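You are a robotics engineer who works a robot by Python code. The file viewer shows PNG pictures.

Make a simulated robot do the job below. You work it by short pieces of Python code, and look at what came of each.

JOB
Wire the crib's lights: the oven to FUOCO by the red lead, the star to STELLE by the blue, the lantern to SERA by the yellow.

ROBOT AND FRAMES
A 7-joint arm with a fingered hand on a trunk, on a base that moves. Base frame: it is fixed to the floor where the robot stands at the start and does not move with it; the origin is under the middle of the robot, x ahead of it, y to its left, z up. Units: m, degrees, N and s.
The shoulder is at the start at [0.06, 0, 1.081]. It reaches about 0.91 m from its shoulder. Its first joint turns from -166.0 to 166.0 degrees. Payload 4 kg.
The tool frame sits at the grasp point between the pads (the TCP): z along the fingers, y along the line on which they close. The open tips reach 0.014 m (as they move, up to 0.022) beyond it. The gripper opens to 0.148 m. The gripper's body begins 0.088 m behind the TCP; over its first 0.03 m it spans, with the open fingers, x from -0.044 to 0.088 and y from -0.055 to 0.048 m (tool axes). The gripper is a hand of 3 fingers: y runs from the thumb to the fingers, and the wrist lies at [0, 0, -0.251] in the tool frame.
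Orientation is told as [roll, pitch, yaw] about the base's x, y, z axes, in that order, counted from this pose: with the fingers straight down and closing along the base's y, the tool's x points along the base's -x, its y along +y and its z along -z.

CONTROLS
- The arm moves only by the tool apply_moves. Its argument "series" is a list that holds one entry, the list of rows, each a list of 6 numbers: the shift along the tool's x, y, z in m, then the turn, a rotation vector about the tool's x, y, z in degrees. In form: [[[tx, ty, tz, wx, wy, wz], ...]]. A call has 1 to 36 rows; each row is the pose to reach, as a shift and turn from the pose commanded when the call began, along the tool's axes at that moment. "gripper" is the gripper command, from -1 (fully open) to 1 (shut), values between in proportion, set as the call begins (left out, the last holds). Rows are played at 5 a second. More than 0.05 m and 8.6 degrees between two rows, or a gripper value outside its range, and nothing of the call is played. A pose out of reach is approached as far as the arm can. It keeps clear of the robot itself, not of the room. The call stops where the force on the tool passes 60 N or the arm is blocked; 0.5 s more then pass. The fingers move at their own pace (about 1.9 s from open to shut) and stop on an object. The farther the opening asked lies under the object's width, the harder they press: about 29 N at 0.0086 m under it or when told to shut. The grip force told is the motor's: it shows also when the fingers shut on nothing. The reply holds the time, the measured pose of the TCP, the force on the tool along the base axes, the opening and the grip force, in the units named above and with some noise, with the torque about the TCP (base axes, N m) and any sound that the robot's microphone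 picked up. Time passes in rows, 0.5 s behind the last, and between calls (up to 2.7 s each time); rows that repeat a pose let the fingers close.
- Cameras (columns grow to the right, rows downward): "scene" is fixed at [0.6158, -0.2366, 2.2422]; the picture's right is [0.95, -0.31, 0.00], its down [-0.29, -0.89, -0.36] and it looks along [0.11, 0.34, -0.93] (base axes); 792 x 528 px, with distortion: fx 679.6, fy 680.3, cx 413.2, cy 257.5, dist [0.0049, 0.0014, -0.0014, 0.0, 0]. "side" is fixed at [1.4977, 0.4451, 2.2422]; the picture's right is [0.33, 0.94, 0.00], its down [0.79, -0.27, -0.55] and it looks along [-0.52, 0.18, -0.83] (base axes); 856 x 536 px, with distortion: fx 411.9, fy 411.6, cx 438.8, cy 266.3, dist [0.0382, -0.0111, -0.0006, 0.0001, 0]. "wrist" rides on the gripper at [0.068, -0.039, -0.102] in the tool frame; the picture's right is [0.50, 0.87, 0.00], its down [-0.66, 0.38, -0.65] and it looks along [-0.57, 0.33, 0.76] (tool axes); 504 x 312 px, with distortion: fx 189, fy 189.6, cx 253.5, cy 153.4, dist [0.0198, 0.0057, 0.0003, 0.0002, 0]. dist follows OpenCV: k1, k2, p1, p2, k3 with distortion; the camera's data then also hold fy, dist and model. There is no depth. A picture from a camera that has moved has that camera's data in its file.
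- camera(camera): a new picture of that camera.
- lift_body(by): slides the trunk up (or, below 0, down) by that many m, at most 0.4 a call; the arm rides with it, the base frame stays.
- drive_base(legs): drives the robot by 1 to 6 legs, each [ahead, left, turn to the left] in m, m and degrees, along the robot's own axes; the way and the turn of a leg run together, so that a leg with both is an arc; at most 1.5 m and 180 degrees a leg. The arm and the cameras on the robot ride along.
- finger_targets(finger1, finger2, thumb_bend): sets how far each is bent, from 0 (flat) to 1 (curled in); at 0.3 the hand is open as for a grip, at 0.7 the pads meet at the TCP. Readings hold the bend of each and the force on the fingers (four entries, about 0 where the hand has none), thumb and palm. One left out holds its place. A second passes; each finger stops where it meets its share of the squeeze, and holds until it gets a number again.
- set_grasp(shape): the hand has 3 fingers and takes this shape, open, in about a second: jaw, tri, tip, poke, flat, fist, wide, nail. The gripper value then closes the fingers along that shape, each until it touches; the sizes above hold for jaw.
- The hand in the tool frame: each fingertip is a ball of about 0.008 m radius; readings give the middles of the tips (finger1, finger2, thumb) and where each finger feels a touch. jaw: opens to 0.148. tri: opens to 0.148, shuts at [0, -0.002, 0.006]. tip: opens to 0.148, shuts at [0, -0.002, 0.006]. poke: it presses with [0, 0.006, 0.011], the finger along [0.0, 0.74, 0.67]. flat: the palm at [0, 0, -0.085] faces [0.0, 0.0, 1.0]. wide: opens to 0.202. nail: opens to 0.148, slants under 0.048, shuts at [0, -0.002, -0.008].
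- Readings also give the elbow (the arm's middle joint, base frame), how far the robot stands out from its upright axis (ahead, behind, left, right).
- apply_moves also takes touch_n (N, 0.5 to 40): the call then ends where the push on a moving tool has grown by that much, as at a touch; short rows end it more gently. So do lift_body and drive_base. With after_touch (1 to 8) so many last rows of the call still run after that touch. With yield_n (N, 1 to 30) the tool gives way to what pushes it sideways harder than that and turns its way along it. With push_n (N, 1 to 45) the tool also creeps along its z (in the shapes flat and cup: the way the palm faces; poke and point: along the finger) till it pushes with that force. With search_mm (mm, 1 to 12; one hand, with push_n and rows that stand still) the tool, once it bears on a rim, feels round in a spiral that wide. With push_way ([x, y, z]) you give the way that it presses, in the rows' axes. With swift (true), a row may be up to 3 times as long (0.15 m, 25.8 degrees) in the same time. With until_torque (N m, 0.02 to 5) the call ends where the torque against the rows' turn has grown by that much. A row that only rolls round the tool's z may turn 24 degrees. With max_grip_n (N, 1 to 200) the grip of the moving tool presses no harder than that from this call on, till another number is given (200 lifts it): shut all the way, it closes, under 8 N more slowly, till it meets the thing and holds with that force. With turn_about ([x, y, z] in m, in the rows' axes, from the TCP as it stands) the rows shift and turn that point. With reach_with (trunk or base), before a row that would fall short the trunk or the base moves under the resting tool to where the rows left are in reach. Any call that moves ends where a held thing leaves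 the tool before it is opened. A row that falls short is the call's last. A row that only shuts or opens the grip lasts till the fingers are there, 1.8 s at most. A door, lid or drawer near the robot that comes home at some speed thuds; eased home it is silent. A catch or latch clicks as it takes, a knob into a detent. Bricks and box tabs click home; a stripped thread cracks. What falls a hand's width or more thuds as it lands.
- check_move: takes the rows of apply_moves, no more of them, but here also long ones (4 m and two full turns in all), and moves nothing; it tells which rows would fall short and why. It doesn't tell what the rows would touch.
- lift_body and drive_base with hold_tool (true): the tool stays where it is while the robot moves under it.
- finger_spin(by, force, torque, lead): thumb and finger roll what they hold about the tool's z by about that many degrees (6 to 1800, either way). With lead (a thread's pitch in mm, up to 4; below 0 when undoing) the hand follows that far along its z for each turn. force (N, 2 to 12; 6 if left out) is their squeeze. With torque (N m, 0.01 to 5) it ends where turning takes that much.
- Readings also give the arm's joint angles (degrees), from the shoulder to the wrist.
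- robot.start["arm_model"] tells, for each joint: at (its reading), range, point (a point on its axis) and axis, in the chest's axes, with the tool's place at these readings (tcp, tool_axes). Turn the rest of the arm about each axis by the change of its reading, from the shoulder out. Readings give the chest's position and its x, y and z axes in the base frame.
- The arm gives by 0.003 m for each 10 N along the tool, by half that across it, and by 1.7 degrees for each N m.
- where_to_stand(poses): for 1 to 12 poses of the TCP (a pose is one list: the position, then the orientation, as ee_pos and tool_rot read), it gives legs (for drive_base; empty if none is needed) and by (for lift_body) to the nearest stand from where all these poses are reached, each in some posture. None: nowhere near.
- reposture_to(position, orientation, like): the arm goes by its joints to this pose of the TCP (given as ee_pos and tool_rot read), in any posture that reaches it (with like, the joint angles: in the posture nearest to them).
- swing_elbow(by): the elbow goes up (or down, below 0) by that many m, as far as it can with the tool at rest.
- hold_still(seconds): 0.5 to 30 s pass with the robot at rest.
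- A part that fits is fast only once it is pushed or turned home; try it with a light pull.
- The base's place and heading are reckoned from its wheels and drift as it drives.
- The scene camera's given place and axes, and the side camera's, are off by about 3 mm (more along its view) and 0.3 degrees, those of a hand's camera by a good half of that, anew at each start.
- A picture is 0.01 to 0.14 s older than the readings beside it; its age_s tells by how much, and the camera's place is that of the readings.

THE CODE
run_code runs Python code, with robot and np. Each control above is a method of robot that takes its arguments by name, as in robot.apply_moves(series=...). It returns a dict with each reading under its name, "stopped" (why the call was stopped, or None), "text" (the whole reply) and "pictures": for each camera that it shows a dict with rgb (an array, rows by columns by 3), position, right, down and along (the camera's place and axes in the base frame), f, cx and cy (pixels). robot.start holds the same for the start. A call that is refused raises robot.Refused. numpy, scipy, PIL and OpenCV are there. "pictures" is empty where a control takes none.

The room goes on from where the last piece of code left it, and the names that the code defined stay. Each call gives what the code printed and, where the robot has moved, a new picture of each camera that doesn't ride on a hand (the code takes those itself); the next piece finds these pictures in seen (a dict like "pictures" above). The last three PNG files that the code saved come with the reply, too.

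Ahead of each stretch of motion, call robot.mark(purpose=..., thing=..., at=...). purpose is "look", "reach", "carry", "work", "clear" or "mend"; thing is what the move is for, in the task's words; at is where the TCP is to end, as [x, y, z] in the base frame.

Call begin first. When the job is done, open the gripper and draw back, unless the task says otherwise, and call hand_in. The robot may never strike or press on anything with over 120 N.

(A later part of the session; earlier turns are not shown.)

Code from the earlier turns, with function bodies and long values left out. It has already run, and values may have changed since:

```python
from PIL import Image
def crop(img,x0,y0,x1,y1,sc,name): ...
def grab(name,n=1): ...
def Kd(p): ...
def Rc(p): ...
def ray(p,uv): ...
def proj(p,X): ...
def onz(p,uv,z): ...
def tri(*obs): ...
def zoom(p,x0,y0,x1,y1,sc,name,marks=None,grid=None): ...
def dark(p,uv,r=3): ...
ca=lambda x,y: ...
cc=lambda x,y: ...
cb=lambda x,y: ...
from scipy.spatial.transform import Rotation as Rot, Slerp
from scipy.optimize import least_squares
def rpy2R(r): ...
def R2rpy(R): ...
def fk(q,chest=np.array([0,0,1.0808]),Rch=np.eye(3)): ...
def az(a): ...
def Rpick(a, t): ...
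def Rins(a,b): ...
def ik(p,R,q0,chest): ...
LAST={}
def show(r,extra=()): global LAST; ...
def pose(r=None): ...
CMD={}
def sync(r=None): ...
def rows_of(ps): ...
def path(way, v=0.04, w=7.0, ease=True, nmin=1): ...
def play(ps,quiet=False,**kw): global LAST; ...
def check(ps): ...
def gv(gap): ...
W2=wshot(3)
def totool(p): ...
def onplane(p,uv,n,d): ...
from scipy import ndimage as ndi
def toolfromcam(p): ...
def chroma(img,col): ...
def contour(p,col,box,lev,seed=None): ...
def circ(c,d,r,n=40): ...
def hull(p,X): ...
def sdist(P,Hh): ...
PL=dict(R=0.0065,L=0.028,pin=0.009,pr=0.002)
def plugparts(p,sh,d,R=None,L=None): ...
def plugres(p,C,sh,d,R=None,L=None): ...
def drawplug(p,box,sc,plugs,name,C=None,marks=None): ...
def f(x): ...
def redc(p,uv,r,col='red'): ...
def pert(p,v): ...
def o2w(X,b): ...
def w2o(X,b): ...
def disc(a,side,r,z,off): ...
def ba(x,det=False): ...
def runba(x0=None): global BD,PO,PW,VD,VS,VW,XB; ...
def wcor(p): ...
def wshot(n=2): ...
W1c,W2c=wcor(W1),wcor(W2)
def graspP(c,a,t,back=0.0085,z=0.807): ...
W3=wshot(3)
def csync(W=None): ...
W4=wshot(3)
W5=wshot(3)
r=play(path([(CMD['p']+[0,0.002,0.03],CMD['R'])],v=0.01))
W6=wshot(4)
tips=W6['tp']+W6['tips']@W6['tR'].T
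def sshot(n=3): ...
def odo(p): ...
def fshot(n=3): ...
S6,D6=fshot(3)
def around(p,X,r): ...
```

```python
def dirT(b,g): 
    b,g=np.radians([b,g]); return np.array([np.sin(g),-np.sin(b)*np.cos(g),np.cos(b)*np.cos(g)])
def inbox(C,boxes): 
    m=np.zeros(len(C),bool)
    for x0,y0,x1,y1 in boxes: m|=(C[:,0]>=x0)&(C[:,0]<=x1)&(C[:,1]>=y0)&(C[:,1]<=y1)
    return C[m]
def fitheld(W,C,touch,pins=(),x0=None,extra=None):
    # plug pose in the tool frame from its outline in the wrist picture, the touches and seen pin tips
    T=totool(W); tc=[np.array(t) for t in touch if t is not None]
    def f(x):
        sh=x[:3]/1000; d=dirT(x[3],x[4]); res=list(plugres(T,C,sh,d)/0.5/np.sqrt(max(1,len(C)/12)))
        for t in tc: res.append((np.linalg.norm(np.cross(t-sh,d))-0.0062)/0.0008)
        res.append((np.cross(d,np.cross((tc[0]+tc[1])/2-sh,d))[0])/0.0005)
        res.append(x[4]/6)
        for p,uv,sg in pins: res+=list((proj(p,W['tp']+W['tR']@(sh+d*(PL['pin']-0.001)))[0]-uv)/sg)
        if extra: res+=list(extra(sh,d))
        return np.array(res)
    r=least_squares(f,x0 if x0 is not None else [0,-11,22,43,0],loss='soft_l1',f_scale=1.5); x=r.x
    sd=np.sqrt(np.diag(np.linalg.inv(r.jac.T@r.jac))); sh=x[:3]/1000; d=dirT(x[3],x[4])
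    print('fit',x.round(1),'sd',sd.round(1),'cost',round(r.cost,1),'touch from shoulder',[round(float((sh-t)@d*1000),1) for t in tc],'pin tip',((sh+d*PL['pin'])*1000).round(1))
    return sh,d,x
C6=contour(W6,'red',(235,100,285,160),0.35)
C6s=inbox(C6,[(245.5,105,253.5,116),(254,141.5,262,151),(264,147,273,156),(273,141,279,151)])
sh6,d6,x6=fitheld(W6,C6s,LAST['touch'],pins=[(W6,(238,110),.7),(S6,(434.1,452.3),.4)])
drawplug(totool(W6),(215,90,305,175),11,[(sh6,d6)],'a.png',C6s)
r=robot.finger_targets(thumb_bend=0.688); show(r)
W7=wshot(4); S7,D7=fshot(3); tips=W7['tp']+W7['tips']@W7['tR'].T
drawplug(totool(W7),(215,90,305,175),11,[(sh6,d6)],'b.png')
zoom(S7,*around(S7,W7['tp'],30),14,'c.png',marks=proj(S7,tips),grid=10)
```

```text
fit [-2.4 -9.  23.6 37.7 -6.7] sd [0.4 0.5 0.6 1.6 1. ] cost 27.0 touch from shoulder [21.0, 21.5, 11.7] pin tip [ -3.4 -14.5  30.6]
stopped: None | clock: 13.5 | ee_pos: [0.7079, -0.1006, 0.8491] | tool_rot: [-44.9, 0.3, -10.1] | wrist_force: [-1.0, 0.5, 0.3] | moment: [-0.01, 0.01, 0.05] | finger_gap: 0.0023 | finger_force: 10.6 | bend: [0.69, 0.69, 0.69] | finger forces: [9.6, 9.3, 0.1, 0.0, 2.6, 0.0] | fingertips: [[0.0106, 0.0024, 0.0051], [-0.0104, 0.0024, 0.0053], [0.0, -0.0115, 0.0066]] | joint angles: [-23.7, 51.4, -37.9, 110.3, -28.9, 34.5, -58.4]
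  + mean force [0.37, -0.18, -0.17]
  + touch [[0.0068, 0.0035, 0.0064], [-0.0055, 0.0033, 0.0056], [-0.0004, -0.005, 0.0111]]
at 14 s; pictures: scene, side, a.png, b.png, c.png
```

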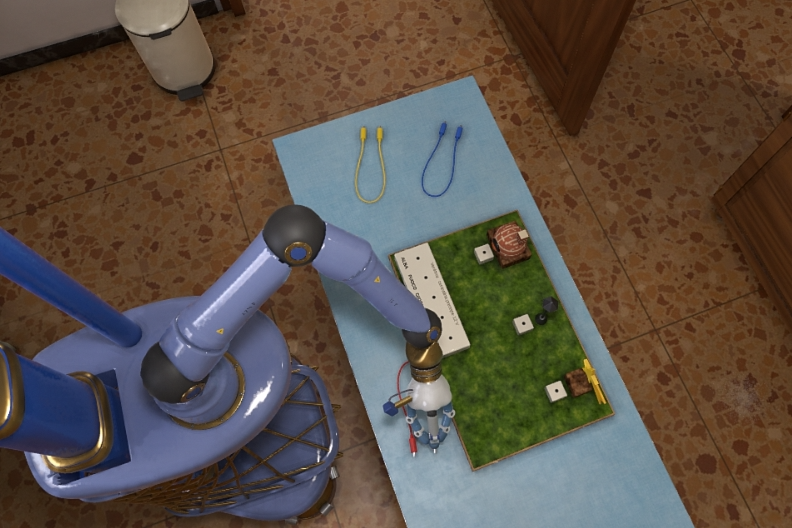

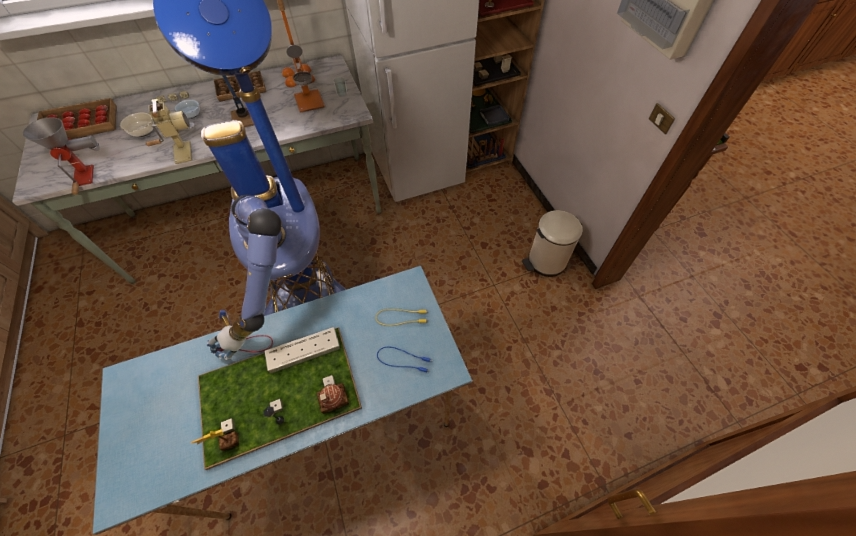

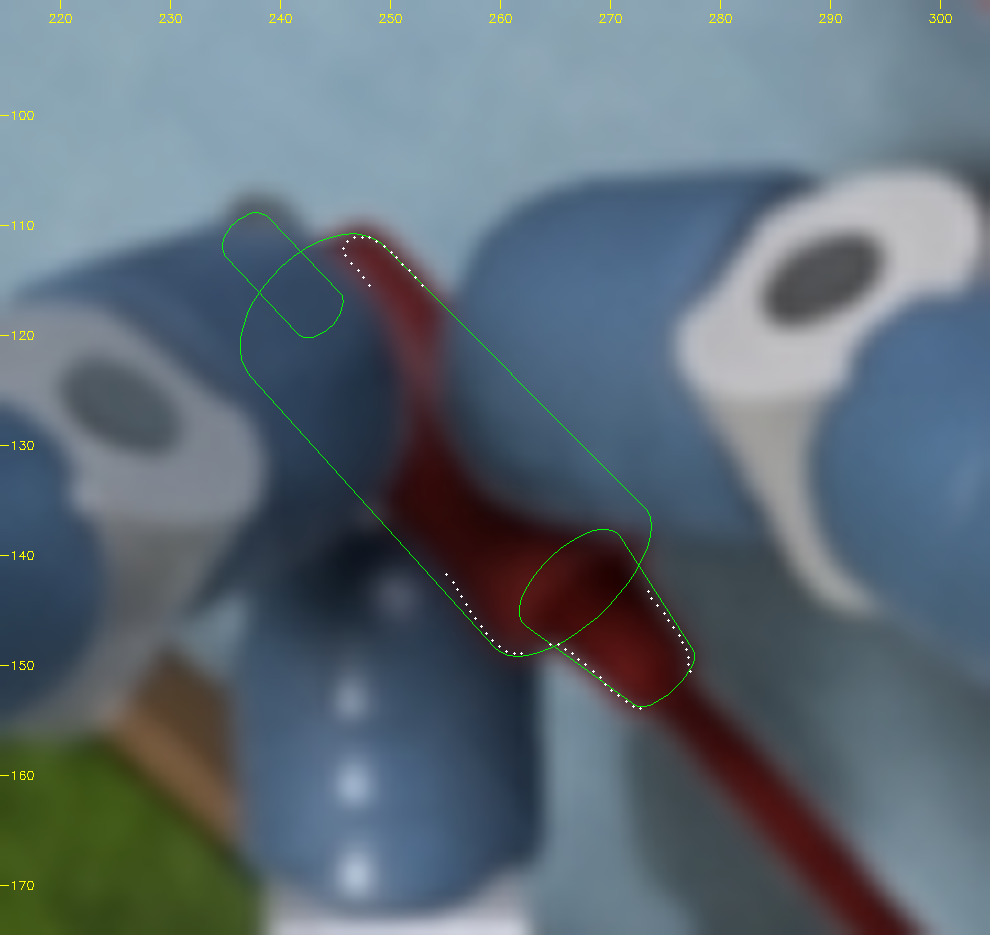

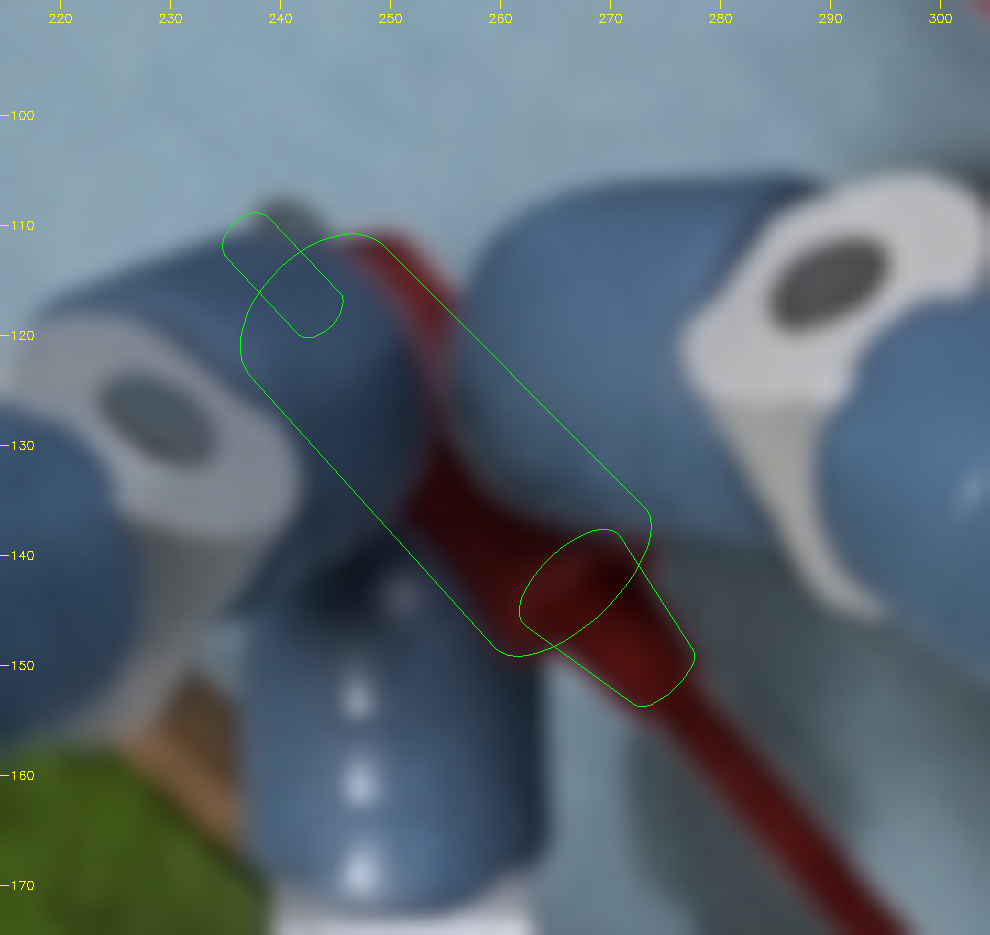

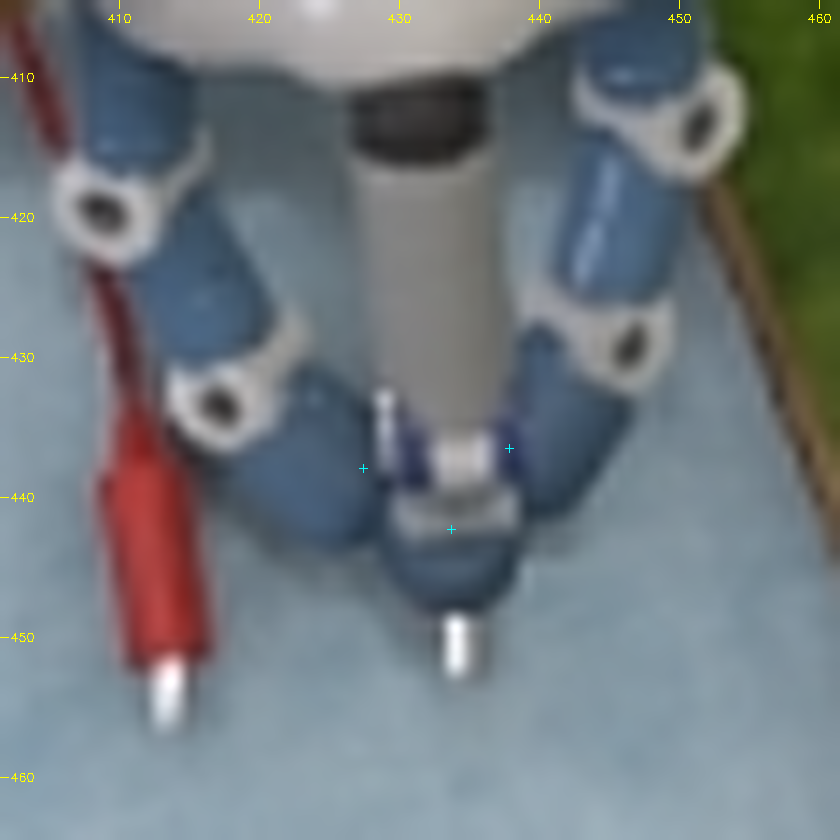

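```python
def edgepts(p,sh,d,keep=None,drop=None,R=None,L=None,span=2.0,parts=(0,),step=1.0,ming=4):
    hs=plugparts(p,sh,d,R,L); img=p['rgb'].astype(float); out=[]
    for k in parts:
        Hh=hs[k]; Q=np.vstack([Hh,Hh[:1]]); s=np.r_[0,np.cumsum(np.linalg.norm(np.diff(Q,axis=0),axis=1))]; t=np.arange(0,s[-1],step)
        at=lambda t:np.column_stack([np.interp(t%s[-1],s,Q[:,0]),np.interp(t%s[-1],s,Q[:,1])])
        P=at(t); Tn=at(t+.7)-at(t-.7); N=np.column_stack([Tn[:,1],-Tn[:,0]]); N/=np.linalg.norm(N,axis=1)[:,None]
        ok=np.ones(len(P),bool)
        for j in range(3):
            if j!=k and not(k==0 and j==2 and False): ok&=sdist(P,hs[j])>1.2
        if keep: ok&=np.any([(P[:,0]>=a)&(P[:,0]<=c)&(P[:,1]>=b)&(P[:,1]<=e) for a,b,c,e in keep],0)
        if drop: ok&=~np.any([(P[:,0]>=a)&(P[:,0]<=c)&(P[:,1]>=b)&(P[:,1]<=e) for a,b,c,e in drop],0)
        o=np.arange(-span-.5,span+.51,.1)
        for a,n in zip(P[ok],N[ok]):
            xy=a+o[:,None]*n; x0,y0=np.maximum(0,(a-8).astype(int)); sub=img[y0:y0+18,x0:x0+18]
            pr=np.stack([ndi.map_coordinates(sub[...,c],[xy[:,1]-y0,xy[:,0]-x0],order=3,mode='nearest') for c in range(3)],1)
            g=np.linalg.norm(pr[10:]-pr[:-10],axis=1); i=g.argmax()
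            if 0<i<len(g)-1 and g[i]>ming: out.append(a+o[i+5]*n)
    return np.array(out)
ED=[]
ims=[]
for nm,W,k,keep,drop in [('W2',W2c,'r1',None,[(312,101,330,110)]),('W3',W3,'r1',None,[(305,95,330,110)]),('W4',W4,'r1',None,[(300,98,330,110)]),('W3',W3,'r2',[(250,105,271,119),(250,119,270,140),(268,135,280,150)],None),('W4',W4,'r2',[(240,105,267,122),(240,119,262,140)],None)]:
    sh=PO[k]+az(-100)*0.014+([0.0012,-0.0003,-0.001] if nm=='W4' else [0,0,-0.0005]); d=az(-100)
    for it in range(3):
        E=edgepts(W,sh,d,keep,drop,span=2.5 if it==0 else 1.5)
        r=least_squares(lambda x:np.r_[plugres(W,E,x[:3]/1000,az(x[3])),(x[2]-805)*.1],np.r_[sh*1000,-100],loss='soft_l1',f_scale=.3); sh=r.x[:3]/1000; d=az(r.x[3])
    print(nm,k,r.x.round(1),np.std(r.fun).round(2),len(E)); ED.append((W.get('raw',W2),k,E))
    u=proj(W,sh-d*.014)[0].astype(int); ims.append(drawplug(W,(u[0]-35,u[1]-32,u[0]+35,u[1]+32),7,[(sh,d)],None,E))
Image.fromarray(np.vstack([np.hstack(ims[:3]),np.hstack(ims[3:]+[ims[0]*0])])).save('a.png')
```

```text
W2 r1 [ 666.4 -115.9  800.3  -99. ] 0.16 67
W3 r1 [ 665.3 -114.8  801.9  -99. ] 0.14 85
W4 r1 [ 666.7 -113.   804.7  -99. ] 0.23 91
W3 r2 [ 705.  -120.9  803.4  -99.5] 0.2 53
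W4 r2 [ 706.3 -119.5  805.   -99.2] 0.22 44
at 14 s; pictures: a.png
```

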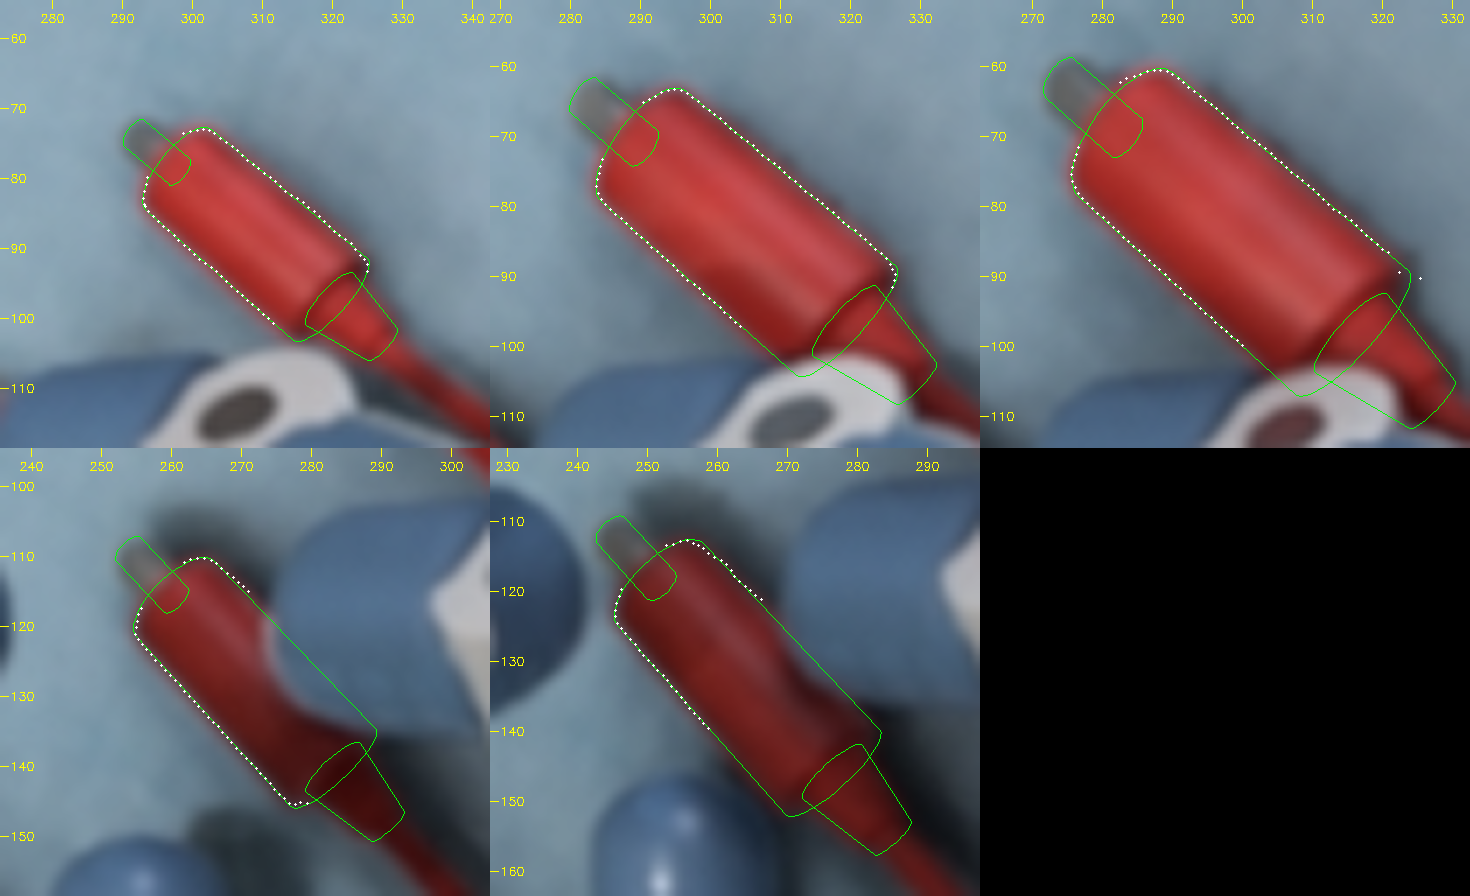

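```python
r=robot.finger_targets(thumb_bend=0.704); show(r)
W8=wshot(4); S8,D8=fshot(3); tips=W8['tp']+W8['tips']@W8['tR'].T; W8['touch']=r.get('touch')
drawplug(totool(W8),(215,90,305,175),11,[(sh6,d6)],'b.png')
zoom(S8,*around(S8,W8['tp'],30),14,'c.png',marks=proj(S8,tips),grid=10)
```

```text
stopped: None | clock: 14.6 | ee_pos: [0.7078, -0.1006, 0.8492] | tool_rot: [-44.9, 0.3, -10.1] | wrist_force: [-0.1, 0.0, 0.3] | moment: [0.01, -0.02, -0.01] | finger_gap: 0.0001 | finger_force: 0.2 | bend: [0.71, 0.72, 0.7] | finger forces: [0.0, 0.0, 0.0, 0.0, 0.0, 0.0] | fingertips: [[0.0064, 0.0024, 0.0029], [-0.0059, 0.0017, 0.0026], [0.0003, -0.01, 0.0067]] | joint angles: [-23.7, 51.4, -37.9, 110.3, -28.9, 34.5, -58.4]
  + mean force [-0.1, 0.23, 0.01]
at 15 s; pictures: scene, side, b.png, c.png
```

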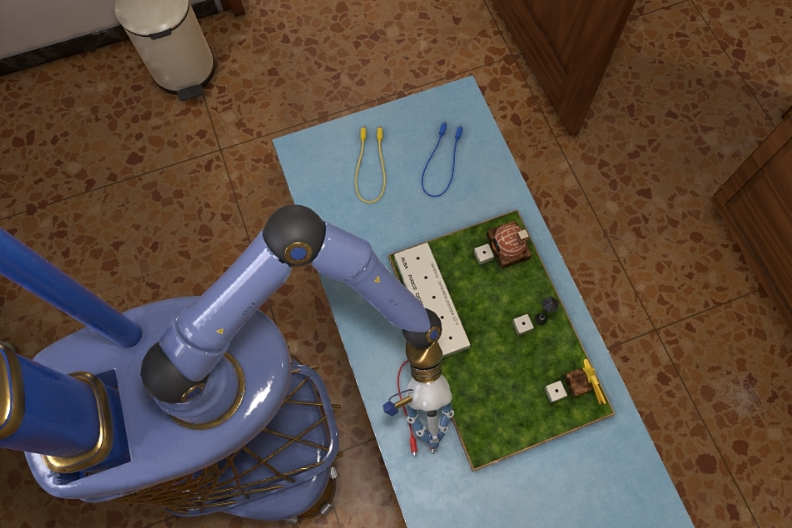

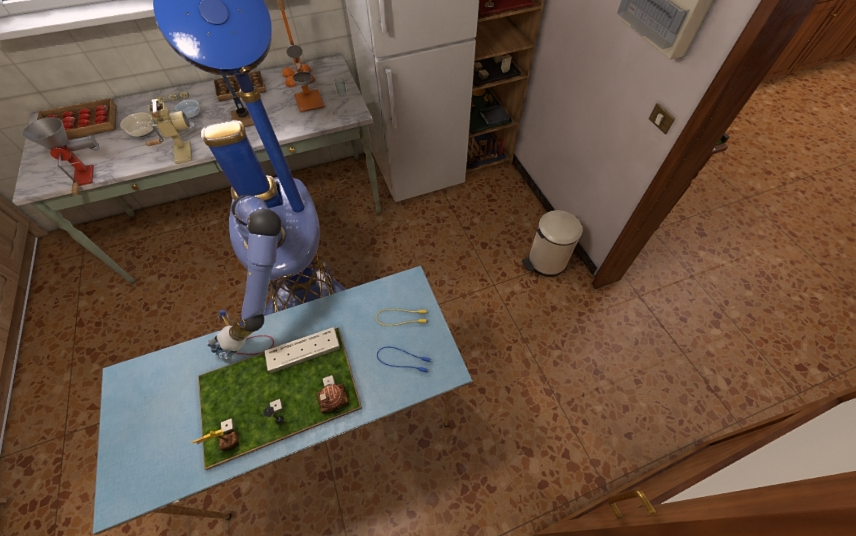

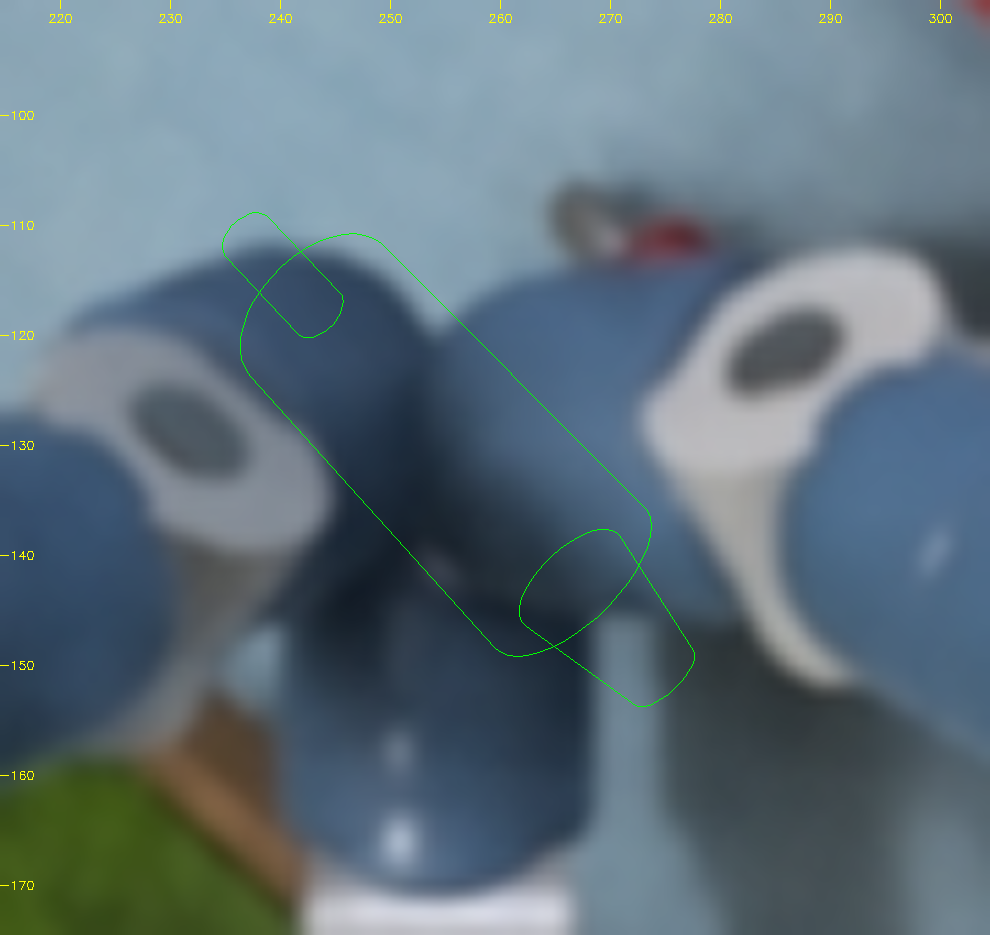

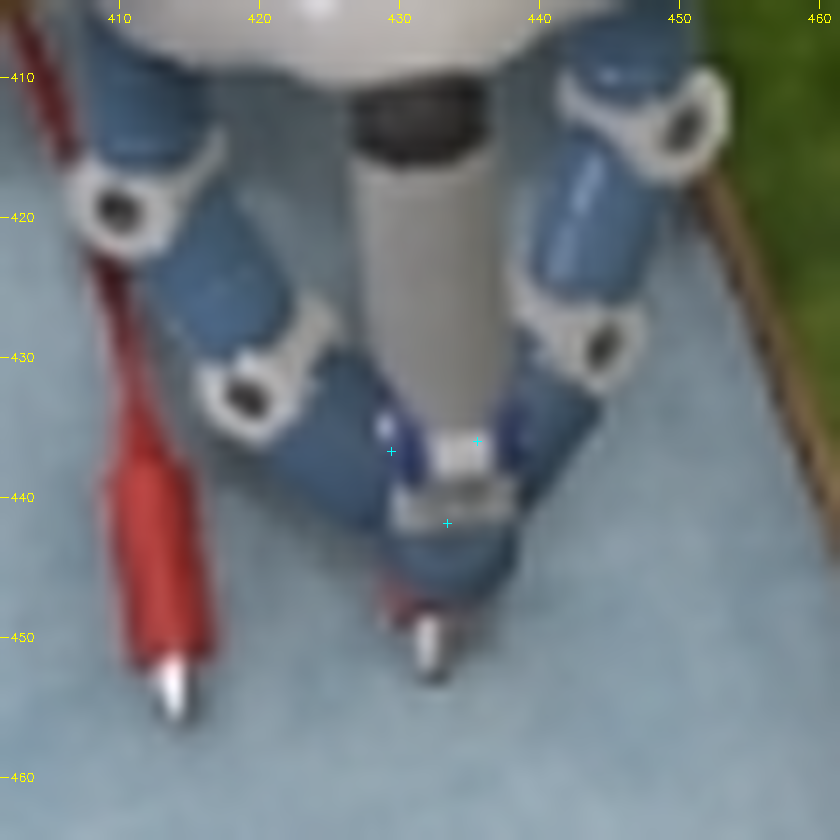

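```python
robot.mark(purpose='mend',thing='red lead, first plug',at=[0.704,-0.10,0.817])
def truepose(W,r=None):
    r=r or LAST; return (W['tp']+np.array(r['ee_pos']))/2+[-.0003,-.0003,.0005],W['tR']
c0=PO['r2']+[-0.003,0,0]
g,Rg=graspP(c0,-99.5,51)
CMD['p'],CMD['R']=truepose(W8)
r=play(path([(g+[0,0,0.016],Rg)],v=0.006,w=2),gripper=gv(0.028))
W9=wshot(3); S9,D9=fshot(2)
tips=W9['tp']+W9['tips']@W9['tR'].T
drawplug(W9,(220,40,350,180),7,[(c0+az(-100)*0.014,az(-100)),(PO['r1']+az(-100)*0.014,az(-100))],'a.png',marks=proj(W9,tips))
zoom(S9,*around(S9,W9['tp'],36),12,'c.png',marks=proj(S9,tips),grid=10)
```

```text
stopped: None | clock: 15.7 | ee_pos: [0.7053, -0.0992, 0.8325] | tool_rot: [-51.0, -0.1, -9.5] | wrist_force: [0.2, 0.1, -0.3] | moment: [0.0, -0.01, 0.02] | finger_gap: 0.029 | finger_force: 0.0 | bend: [0.63, 0.62, 0.62] | finger forces: [0.1, 0.1, 0.1, 0.0, 0.0, 0.0] | fingertips: [[0.0193, 0.0109, 0.0065], [-0.0184, 0.0105, 0.0058], [-0.0005, -0.0224, 0.0053]] | joint angles: [-28.4, 58.3, -40.5, 109.8, -30.3, 34.2, -52.0]
  + joints allow a turn about the tool's z of [300.0, -140.0]
at 16 s; pictures: scene, side, a.png, c.png
```

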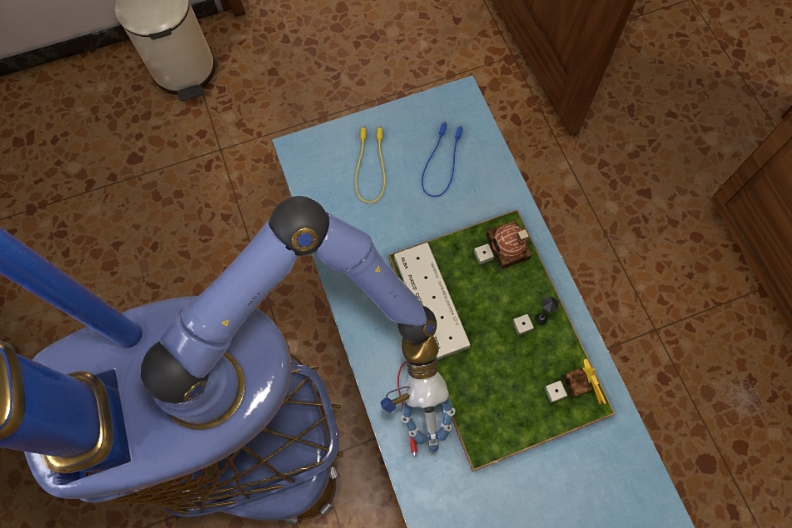

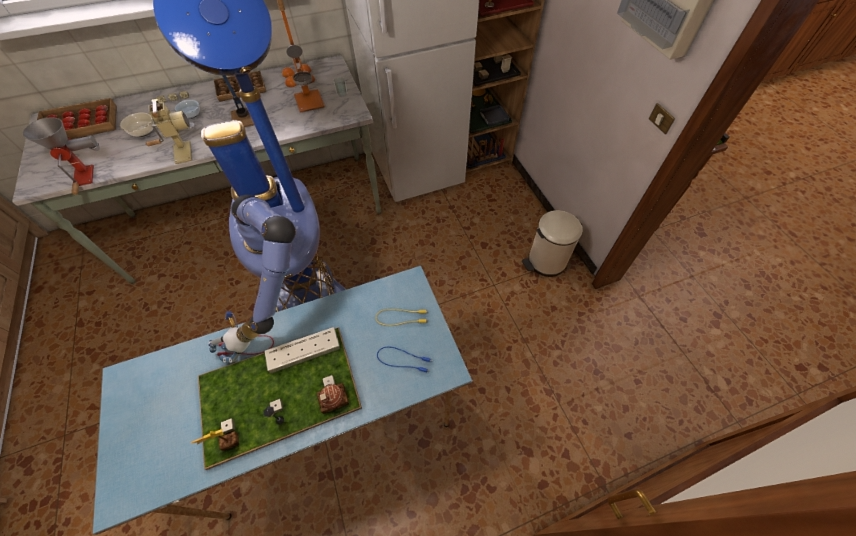

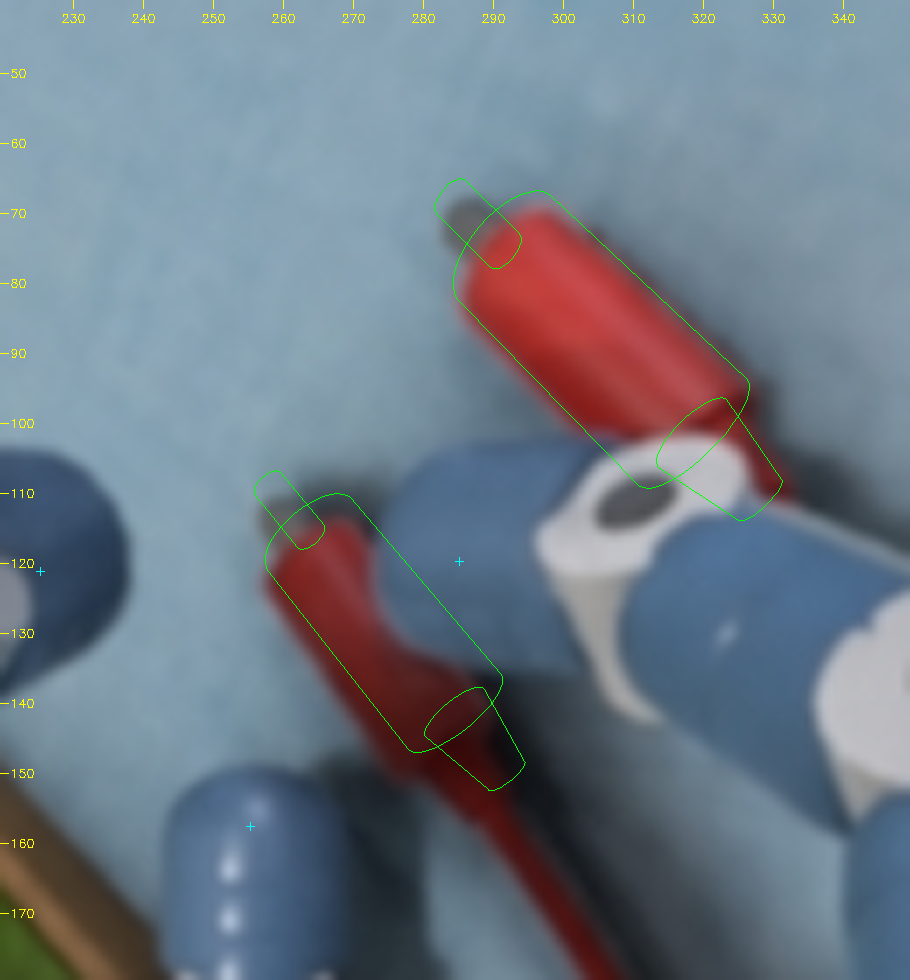

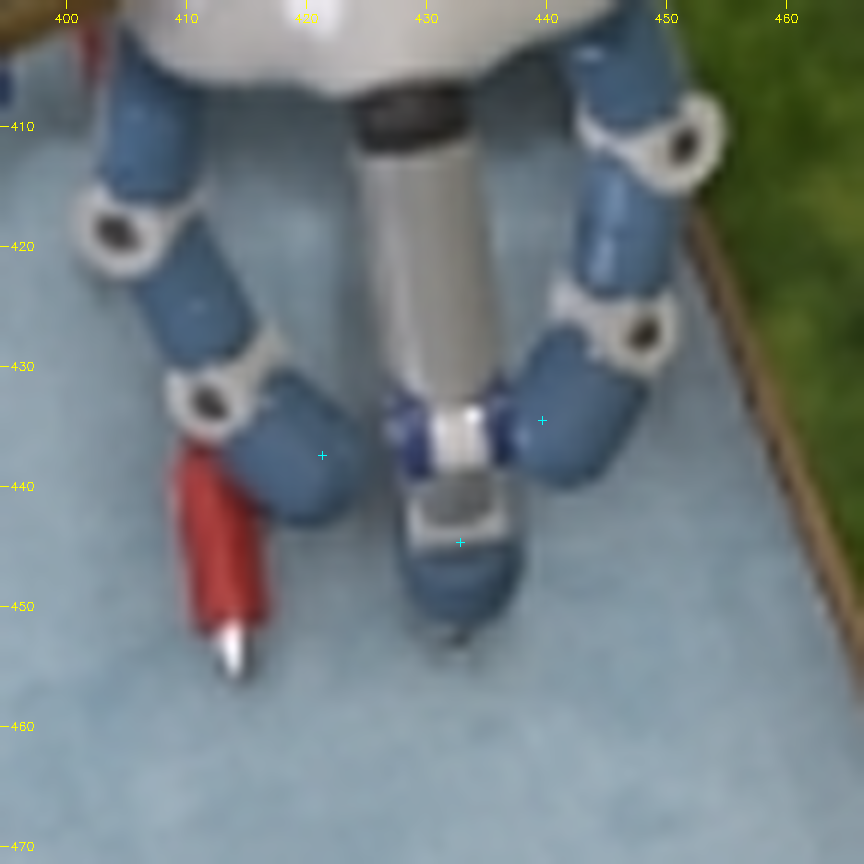

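```python
def fitlying(W,sh,a,z,keep=None,drop=None,zs=0.0007,name='a.png',span=3.0):
    sh=np.array(sh,float); d=az(a)
    for it in range(4):
        E=edgepts(W,sh,d,keep,drop,span=span if it==0 else 1.5)
        r=least_squares(lambda x:np.r_[plugres(W,E,x[:3]/1000,az(x[3]))/np.sqrt(len(E)/10)/.3,(x[2]/1000-z)/zs],np.r_[sh*1000,a],loss='soft_l1',f_scale=.5); sh=r.x[:3]/1000; a=r.x[3]; d=az(a)
    print('lying',r.x.round(1),np.std(plugres(W,E,sh,d)).round(2),len(E))
    u=proj(W,sh-d*.014)[0].astype(int); drawplug(W,(u[0]-40,u[1]-40,u[0]+40,u[1]+40),9,[(sh,d)],name,E)
    return sh,a
PL['R']=0.0062;PL['L']=0.0275
s1,a1=fitlying(W9,PO['r1']+az(-100)*0.0125,-99,0.8055,drop=[(303,96,330,112)],name='a.png')
s2,a2=fitlying(W9,c0+az(-100)*0.012+[.001,0,0],-98,0.8055,keep=[(250,108,271,118),(250,118,270,140),(268,138,281,155)],name='b.png')
print(W9['tp'].round(4),LAST['ee_pos'])
```

```text
lying [ 665.8 -112.   805.6  -98.8] 0.22 76
lying [ 703.2 -118.   805.7 -104. ] 0.3 47
[ 0.7062 -0.0975  0.833 ] [0.7053, -0.0992, 0.8325]
at 16 s; pictures: a.png, b.png
```

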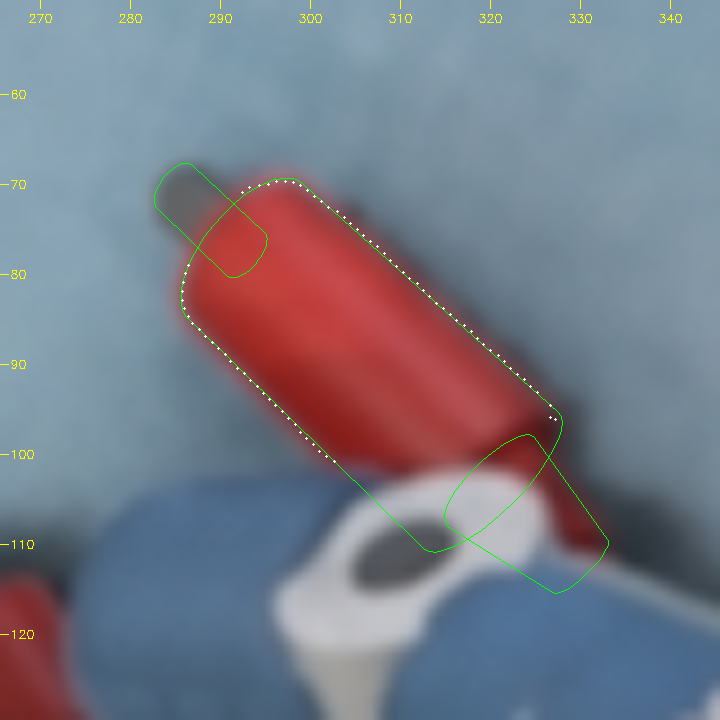

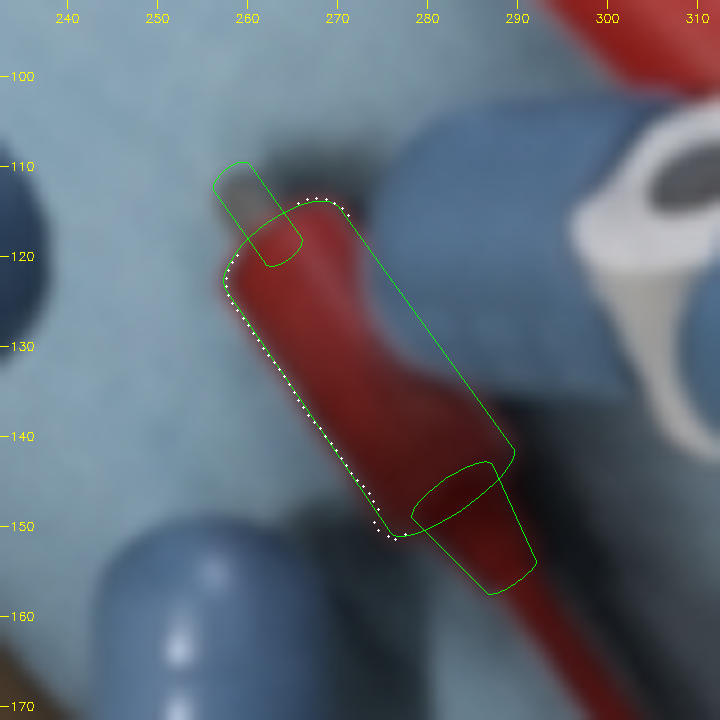

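```python
PINCH=np.array([0,0.0083,0.0058])
def descend(sh,a,t,W,ztab=0.7992,back=0.0225,gap=0.021):
    R=Rpick(a,t); m=np.array(sh)-az(a)*back; m[2]=ztab+0.008; g=m-R@PINCH
    csync(W); h=CMD['p'][2]-g[2]
    ps=path([(g+[0,0,0.010],R),(g+[0,0,0.005],R)],v=0.006,w=2,ease=False)+[(g+[0,0,z],R) for z in np.arange(0.0035,-0.009,-0.0013)]
    r=play(ps,gripper=gv(gap),touch_n=3); return g,R
def info(W,r=None):
    r=r or LAST; tips=W['tp']+np.array(r['fingertips'])@W['tR'].T; print('cam tool',W['tp'].round(4),R2rpy(W['tR']).round(2),'tips',tips.round(4).tolist())
    if r.get('touch'): print('touch world',[None if t is None else (W['tp']+W['tR']@t).round(4).tolist() for t in r['touch']])
    return tips
g,Rg=descend(s2+[0.0003,0,0],-102.5,51,W9)
W10=wshot(3); tips=info(W10)
drawplug(W10,(220,60,340,180),8,[(s2,az(a2))],'a.png',marks=proj(W10,tips))
```

```text
stopped: stopped in row 5: the force on the tool changed by as much as was asked; the commanded pose now lies on the row's line, as far along as the tool got | clock: 17.1 | ee_pos: [0.7064, -0.0983, 0.8218] | tool_rot: [-50.9, -0.1, -12.3] | wrist_force: [-0.5, -0.5, -0.1] | moment: [0.02, -0.02, -0.01] | finger_gap: 0.0213 | finger_force: 0.1 | bend: [0.64, 0.64, 0.64] | finger forces: [0.0, 0.0, 0.0, 0.0, 0.0, 0.0] | fingertips: [[0.017, 0.0101, 0.0061], [-0.0164, 0.0088, 0.006], [-0.0007, -0.0171, 0.0061]] | joint angles: [-26.5, 59.7, -38.8, 107.0, -28.3, 36.8, -51.8]
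  + joints allow a turn about the tool's z of [300.0, -140.0]
  + stopped in row 5 the force on the tool changed by as much as was asked; the commanded pose now lies on the row's line, as far along as the tool got
cam tool [ 0.7078 -0.0992  0.8226] [-5.095e+01 -1.000e-02 -1.245e+01] tips [[0.6916, -0.0939, 0.8109], [0.724, -0.1018, 0.812], [0.7051, -0.1144, 0.832]]
at 17 s; pictures: scene, side, a.png
```

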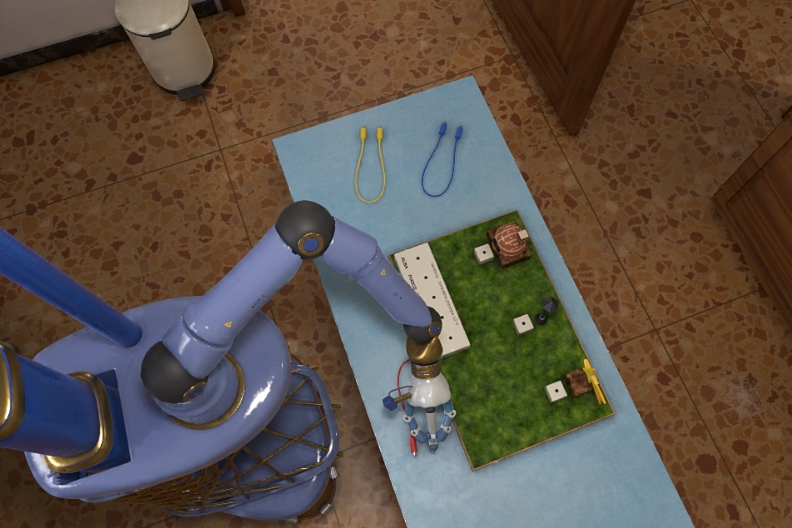

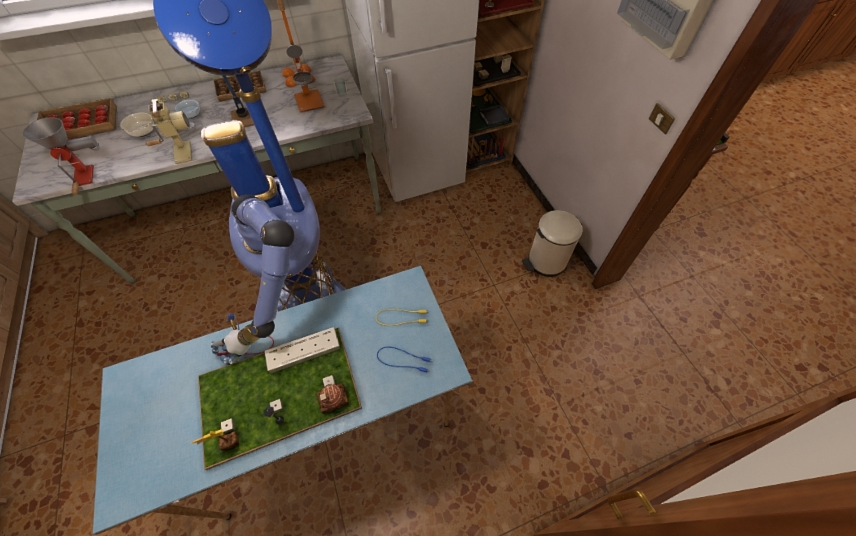

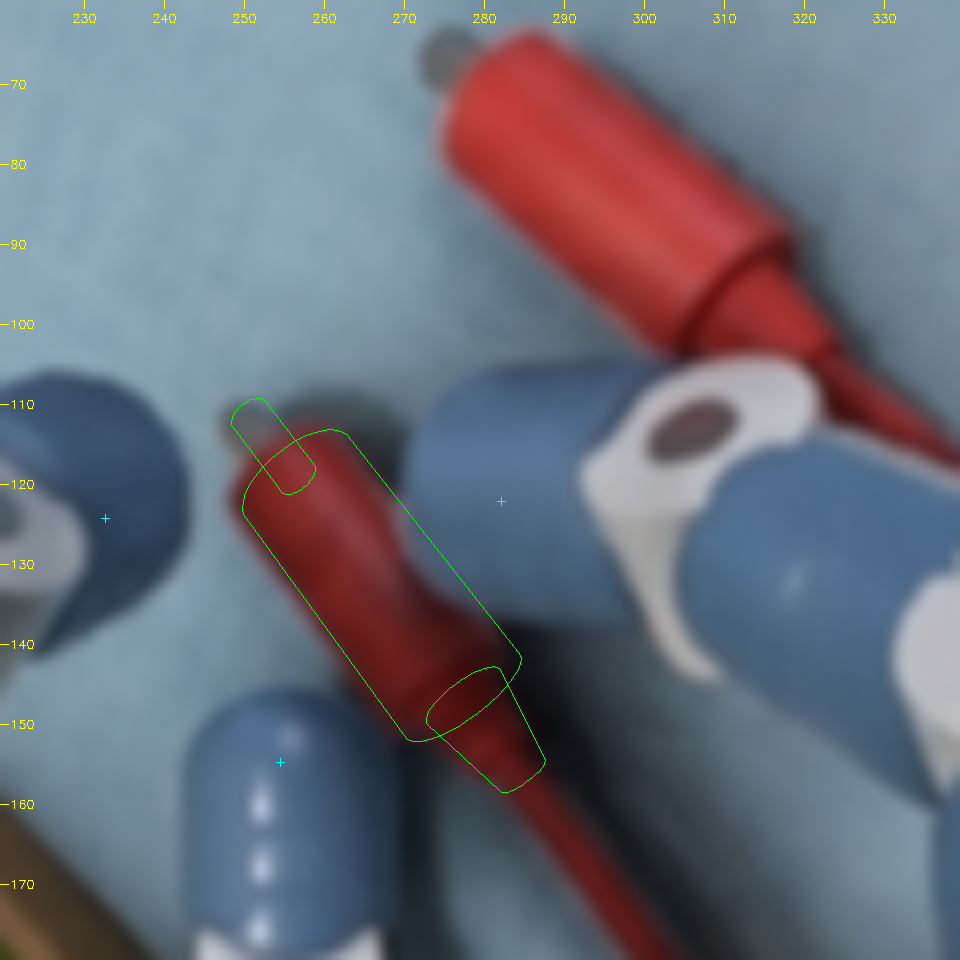

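```python
csync(W10)
r=play([(CMD['p']+[0,0,-z],CMD['R']) for z in (0.002,0.004,0.0055,0.007)],touch_n=12)
W11=wshot(3); tips=info(W11)
drawplug(W11,(220,60,340,180),8,[(s2,az(a2))],'a.png',marks=proj(W11,tips))
```

```text
stopped: None | clock: 18.4 | ee_pos: [0.7069, -0.0971, 0.818] | tool_rot: [-50.9, -0.2, -12.3] | wrist_force: [0.0, 0.7, 5.1] | moment: [0.03, 0.01, 0.0] | finger_gap: 0.0202 | finger_force: 0.0 | bend: [0.65, 0.65, 0.64] | finger forces: [2.7, 2.3, 0.0, 0.0, 0.0, 0.0] | fingertips: [[0.016, 0.007, 0.0056], [-0.0156, 0.0071, 0.0056], [-0.0007, -0.0171, 0.0061]] | joint angles: [-26.4, 60.5, -38.4, 106.6, -28.1, 36.6, -51.4]
  + touch [[0.0187, 0.0139, 0.0111], [-0.0185, 0.014, 0.011], None]
  + joints allow a turn about the tool's z of [300.0, -150.0]
cam tool [ 0.7082 -0.0974  0.8169] [-50.94  -0.12 -12.37] tips [[0.6926, -0.0939, 0.8079], [0.7234, -0.1006, 0.8079], [0.7055, -0.1127, 0.8264]]
touch world [[0.69, -0.0933, 0.7991], [0.7263, -0.1011, 0.7992], None]
at 18 s; pictures: scene, side, a.png
```

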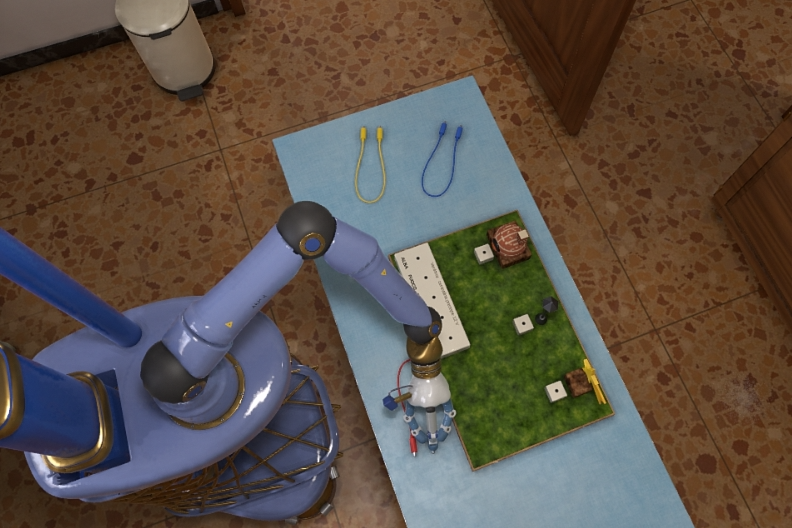

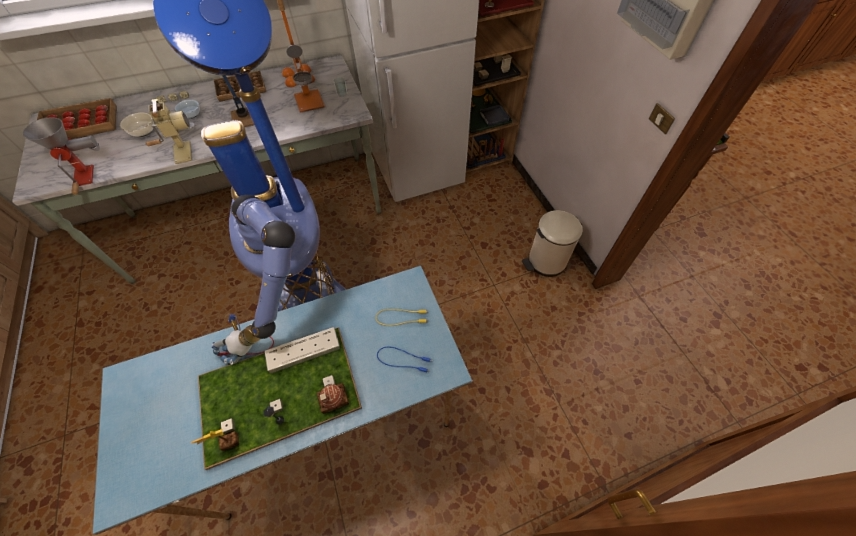

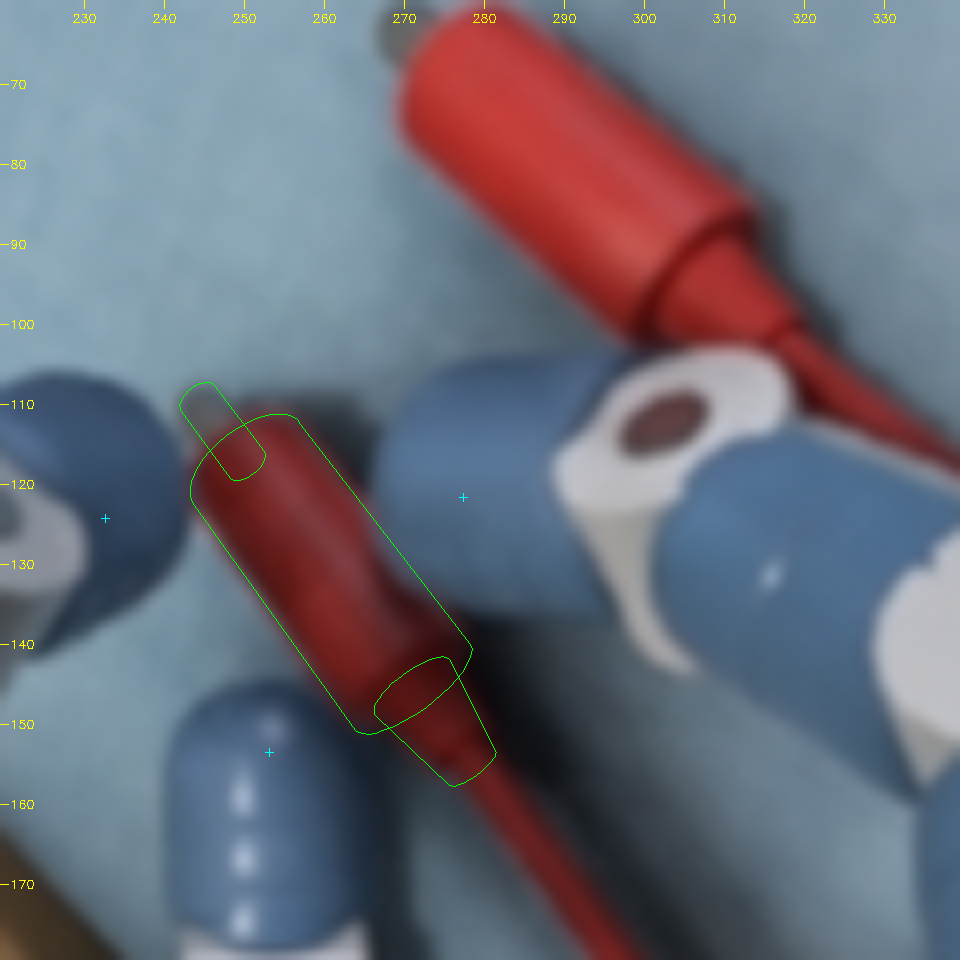

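```python
r=robot.finger_targets(finger1=0.80,finger2=0.80); show(r)
W12=wshot(3); tips=info(W12)
drawplug(W12,(220,80,320,180),9,[(s2,az(a2))],'a.png',marks=proj(W12,tips))
```

```text
stopped: None | clock: 19.4 | ee_pos: [0.7057, -0.0981, 0.8164] | tool_rot: [-50.9, -0.1, -12.3] | wrist_force: [0.8, -0.4, 0.0] | moment: [-0.01, 0.03, 0.04] | finger_gap: 0.009 | finger_force: 7.7 | bend: [0.69, 0.69, 0.64] | finger forces: [7.5, 7.5, 0.0, 0.0, 0.0, 0.0] | fingertips: [[0.0122, 0.0034, 0.0043], [-0.012, 0.0032, 0.0029], [-0.0007, -0.0171, 0.0061]] | joint angles: [-26.4, 60.7, -38.4, 106.6, -28.1, 36.4, -51.3]
  + mean force [-0.37, 0.13, 1.12]
  + touch [[0.0059, 0.0031, 0.0032], [-0.006, 0.003, 0.0038], None]
cam tool [ 0.7068 -0.0977  0.8155] [-50.93  -0.15 -12.44] tips [[0.6947, -0.0962, 0.8102], [0.7185, -0.1005, 0.8113], [0.7041, -0.113, 0.825]]
touch world [[0.701, -0.0969, 0.8111], [0.7125, -0.1, 0.8108], None]
at 19 s; pictures: scene, side, a.png
```

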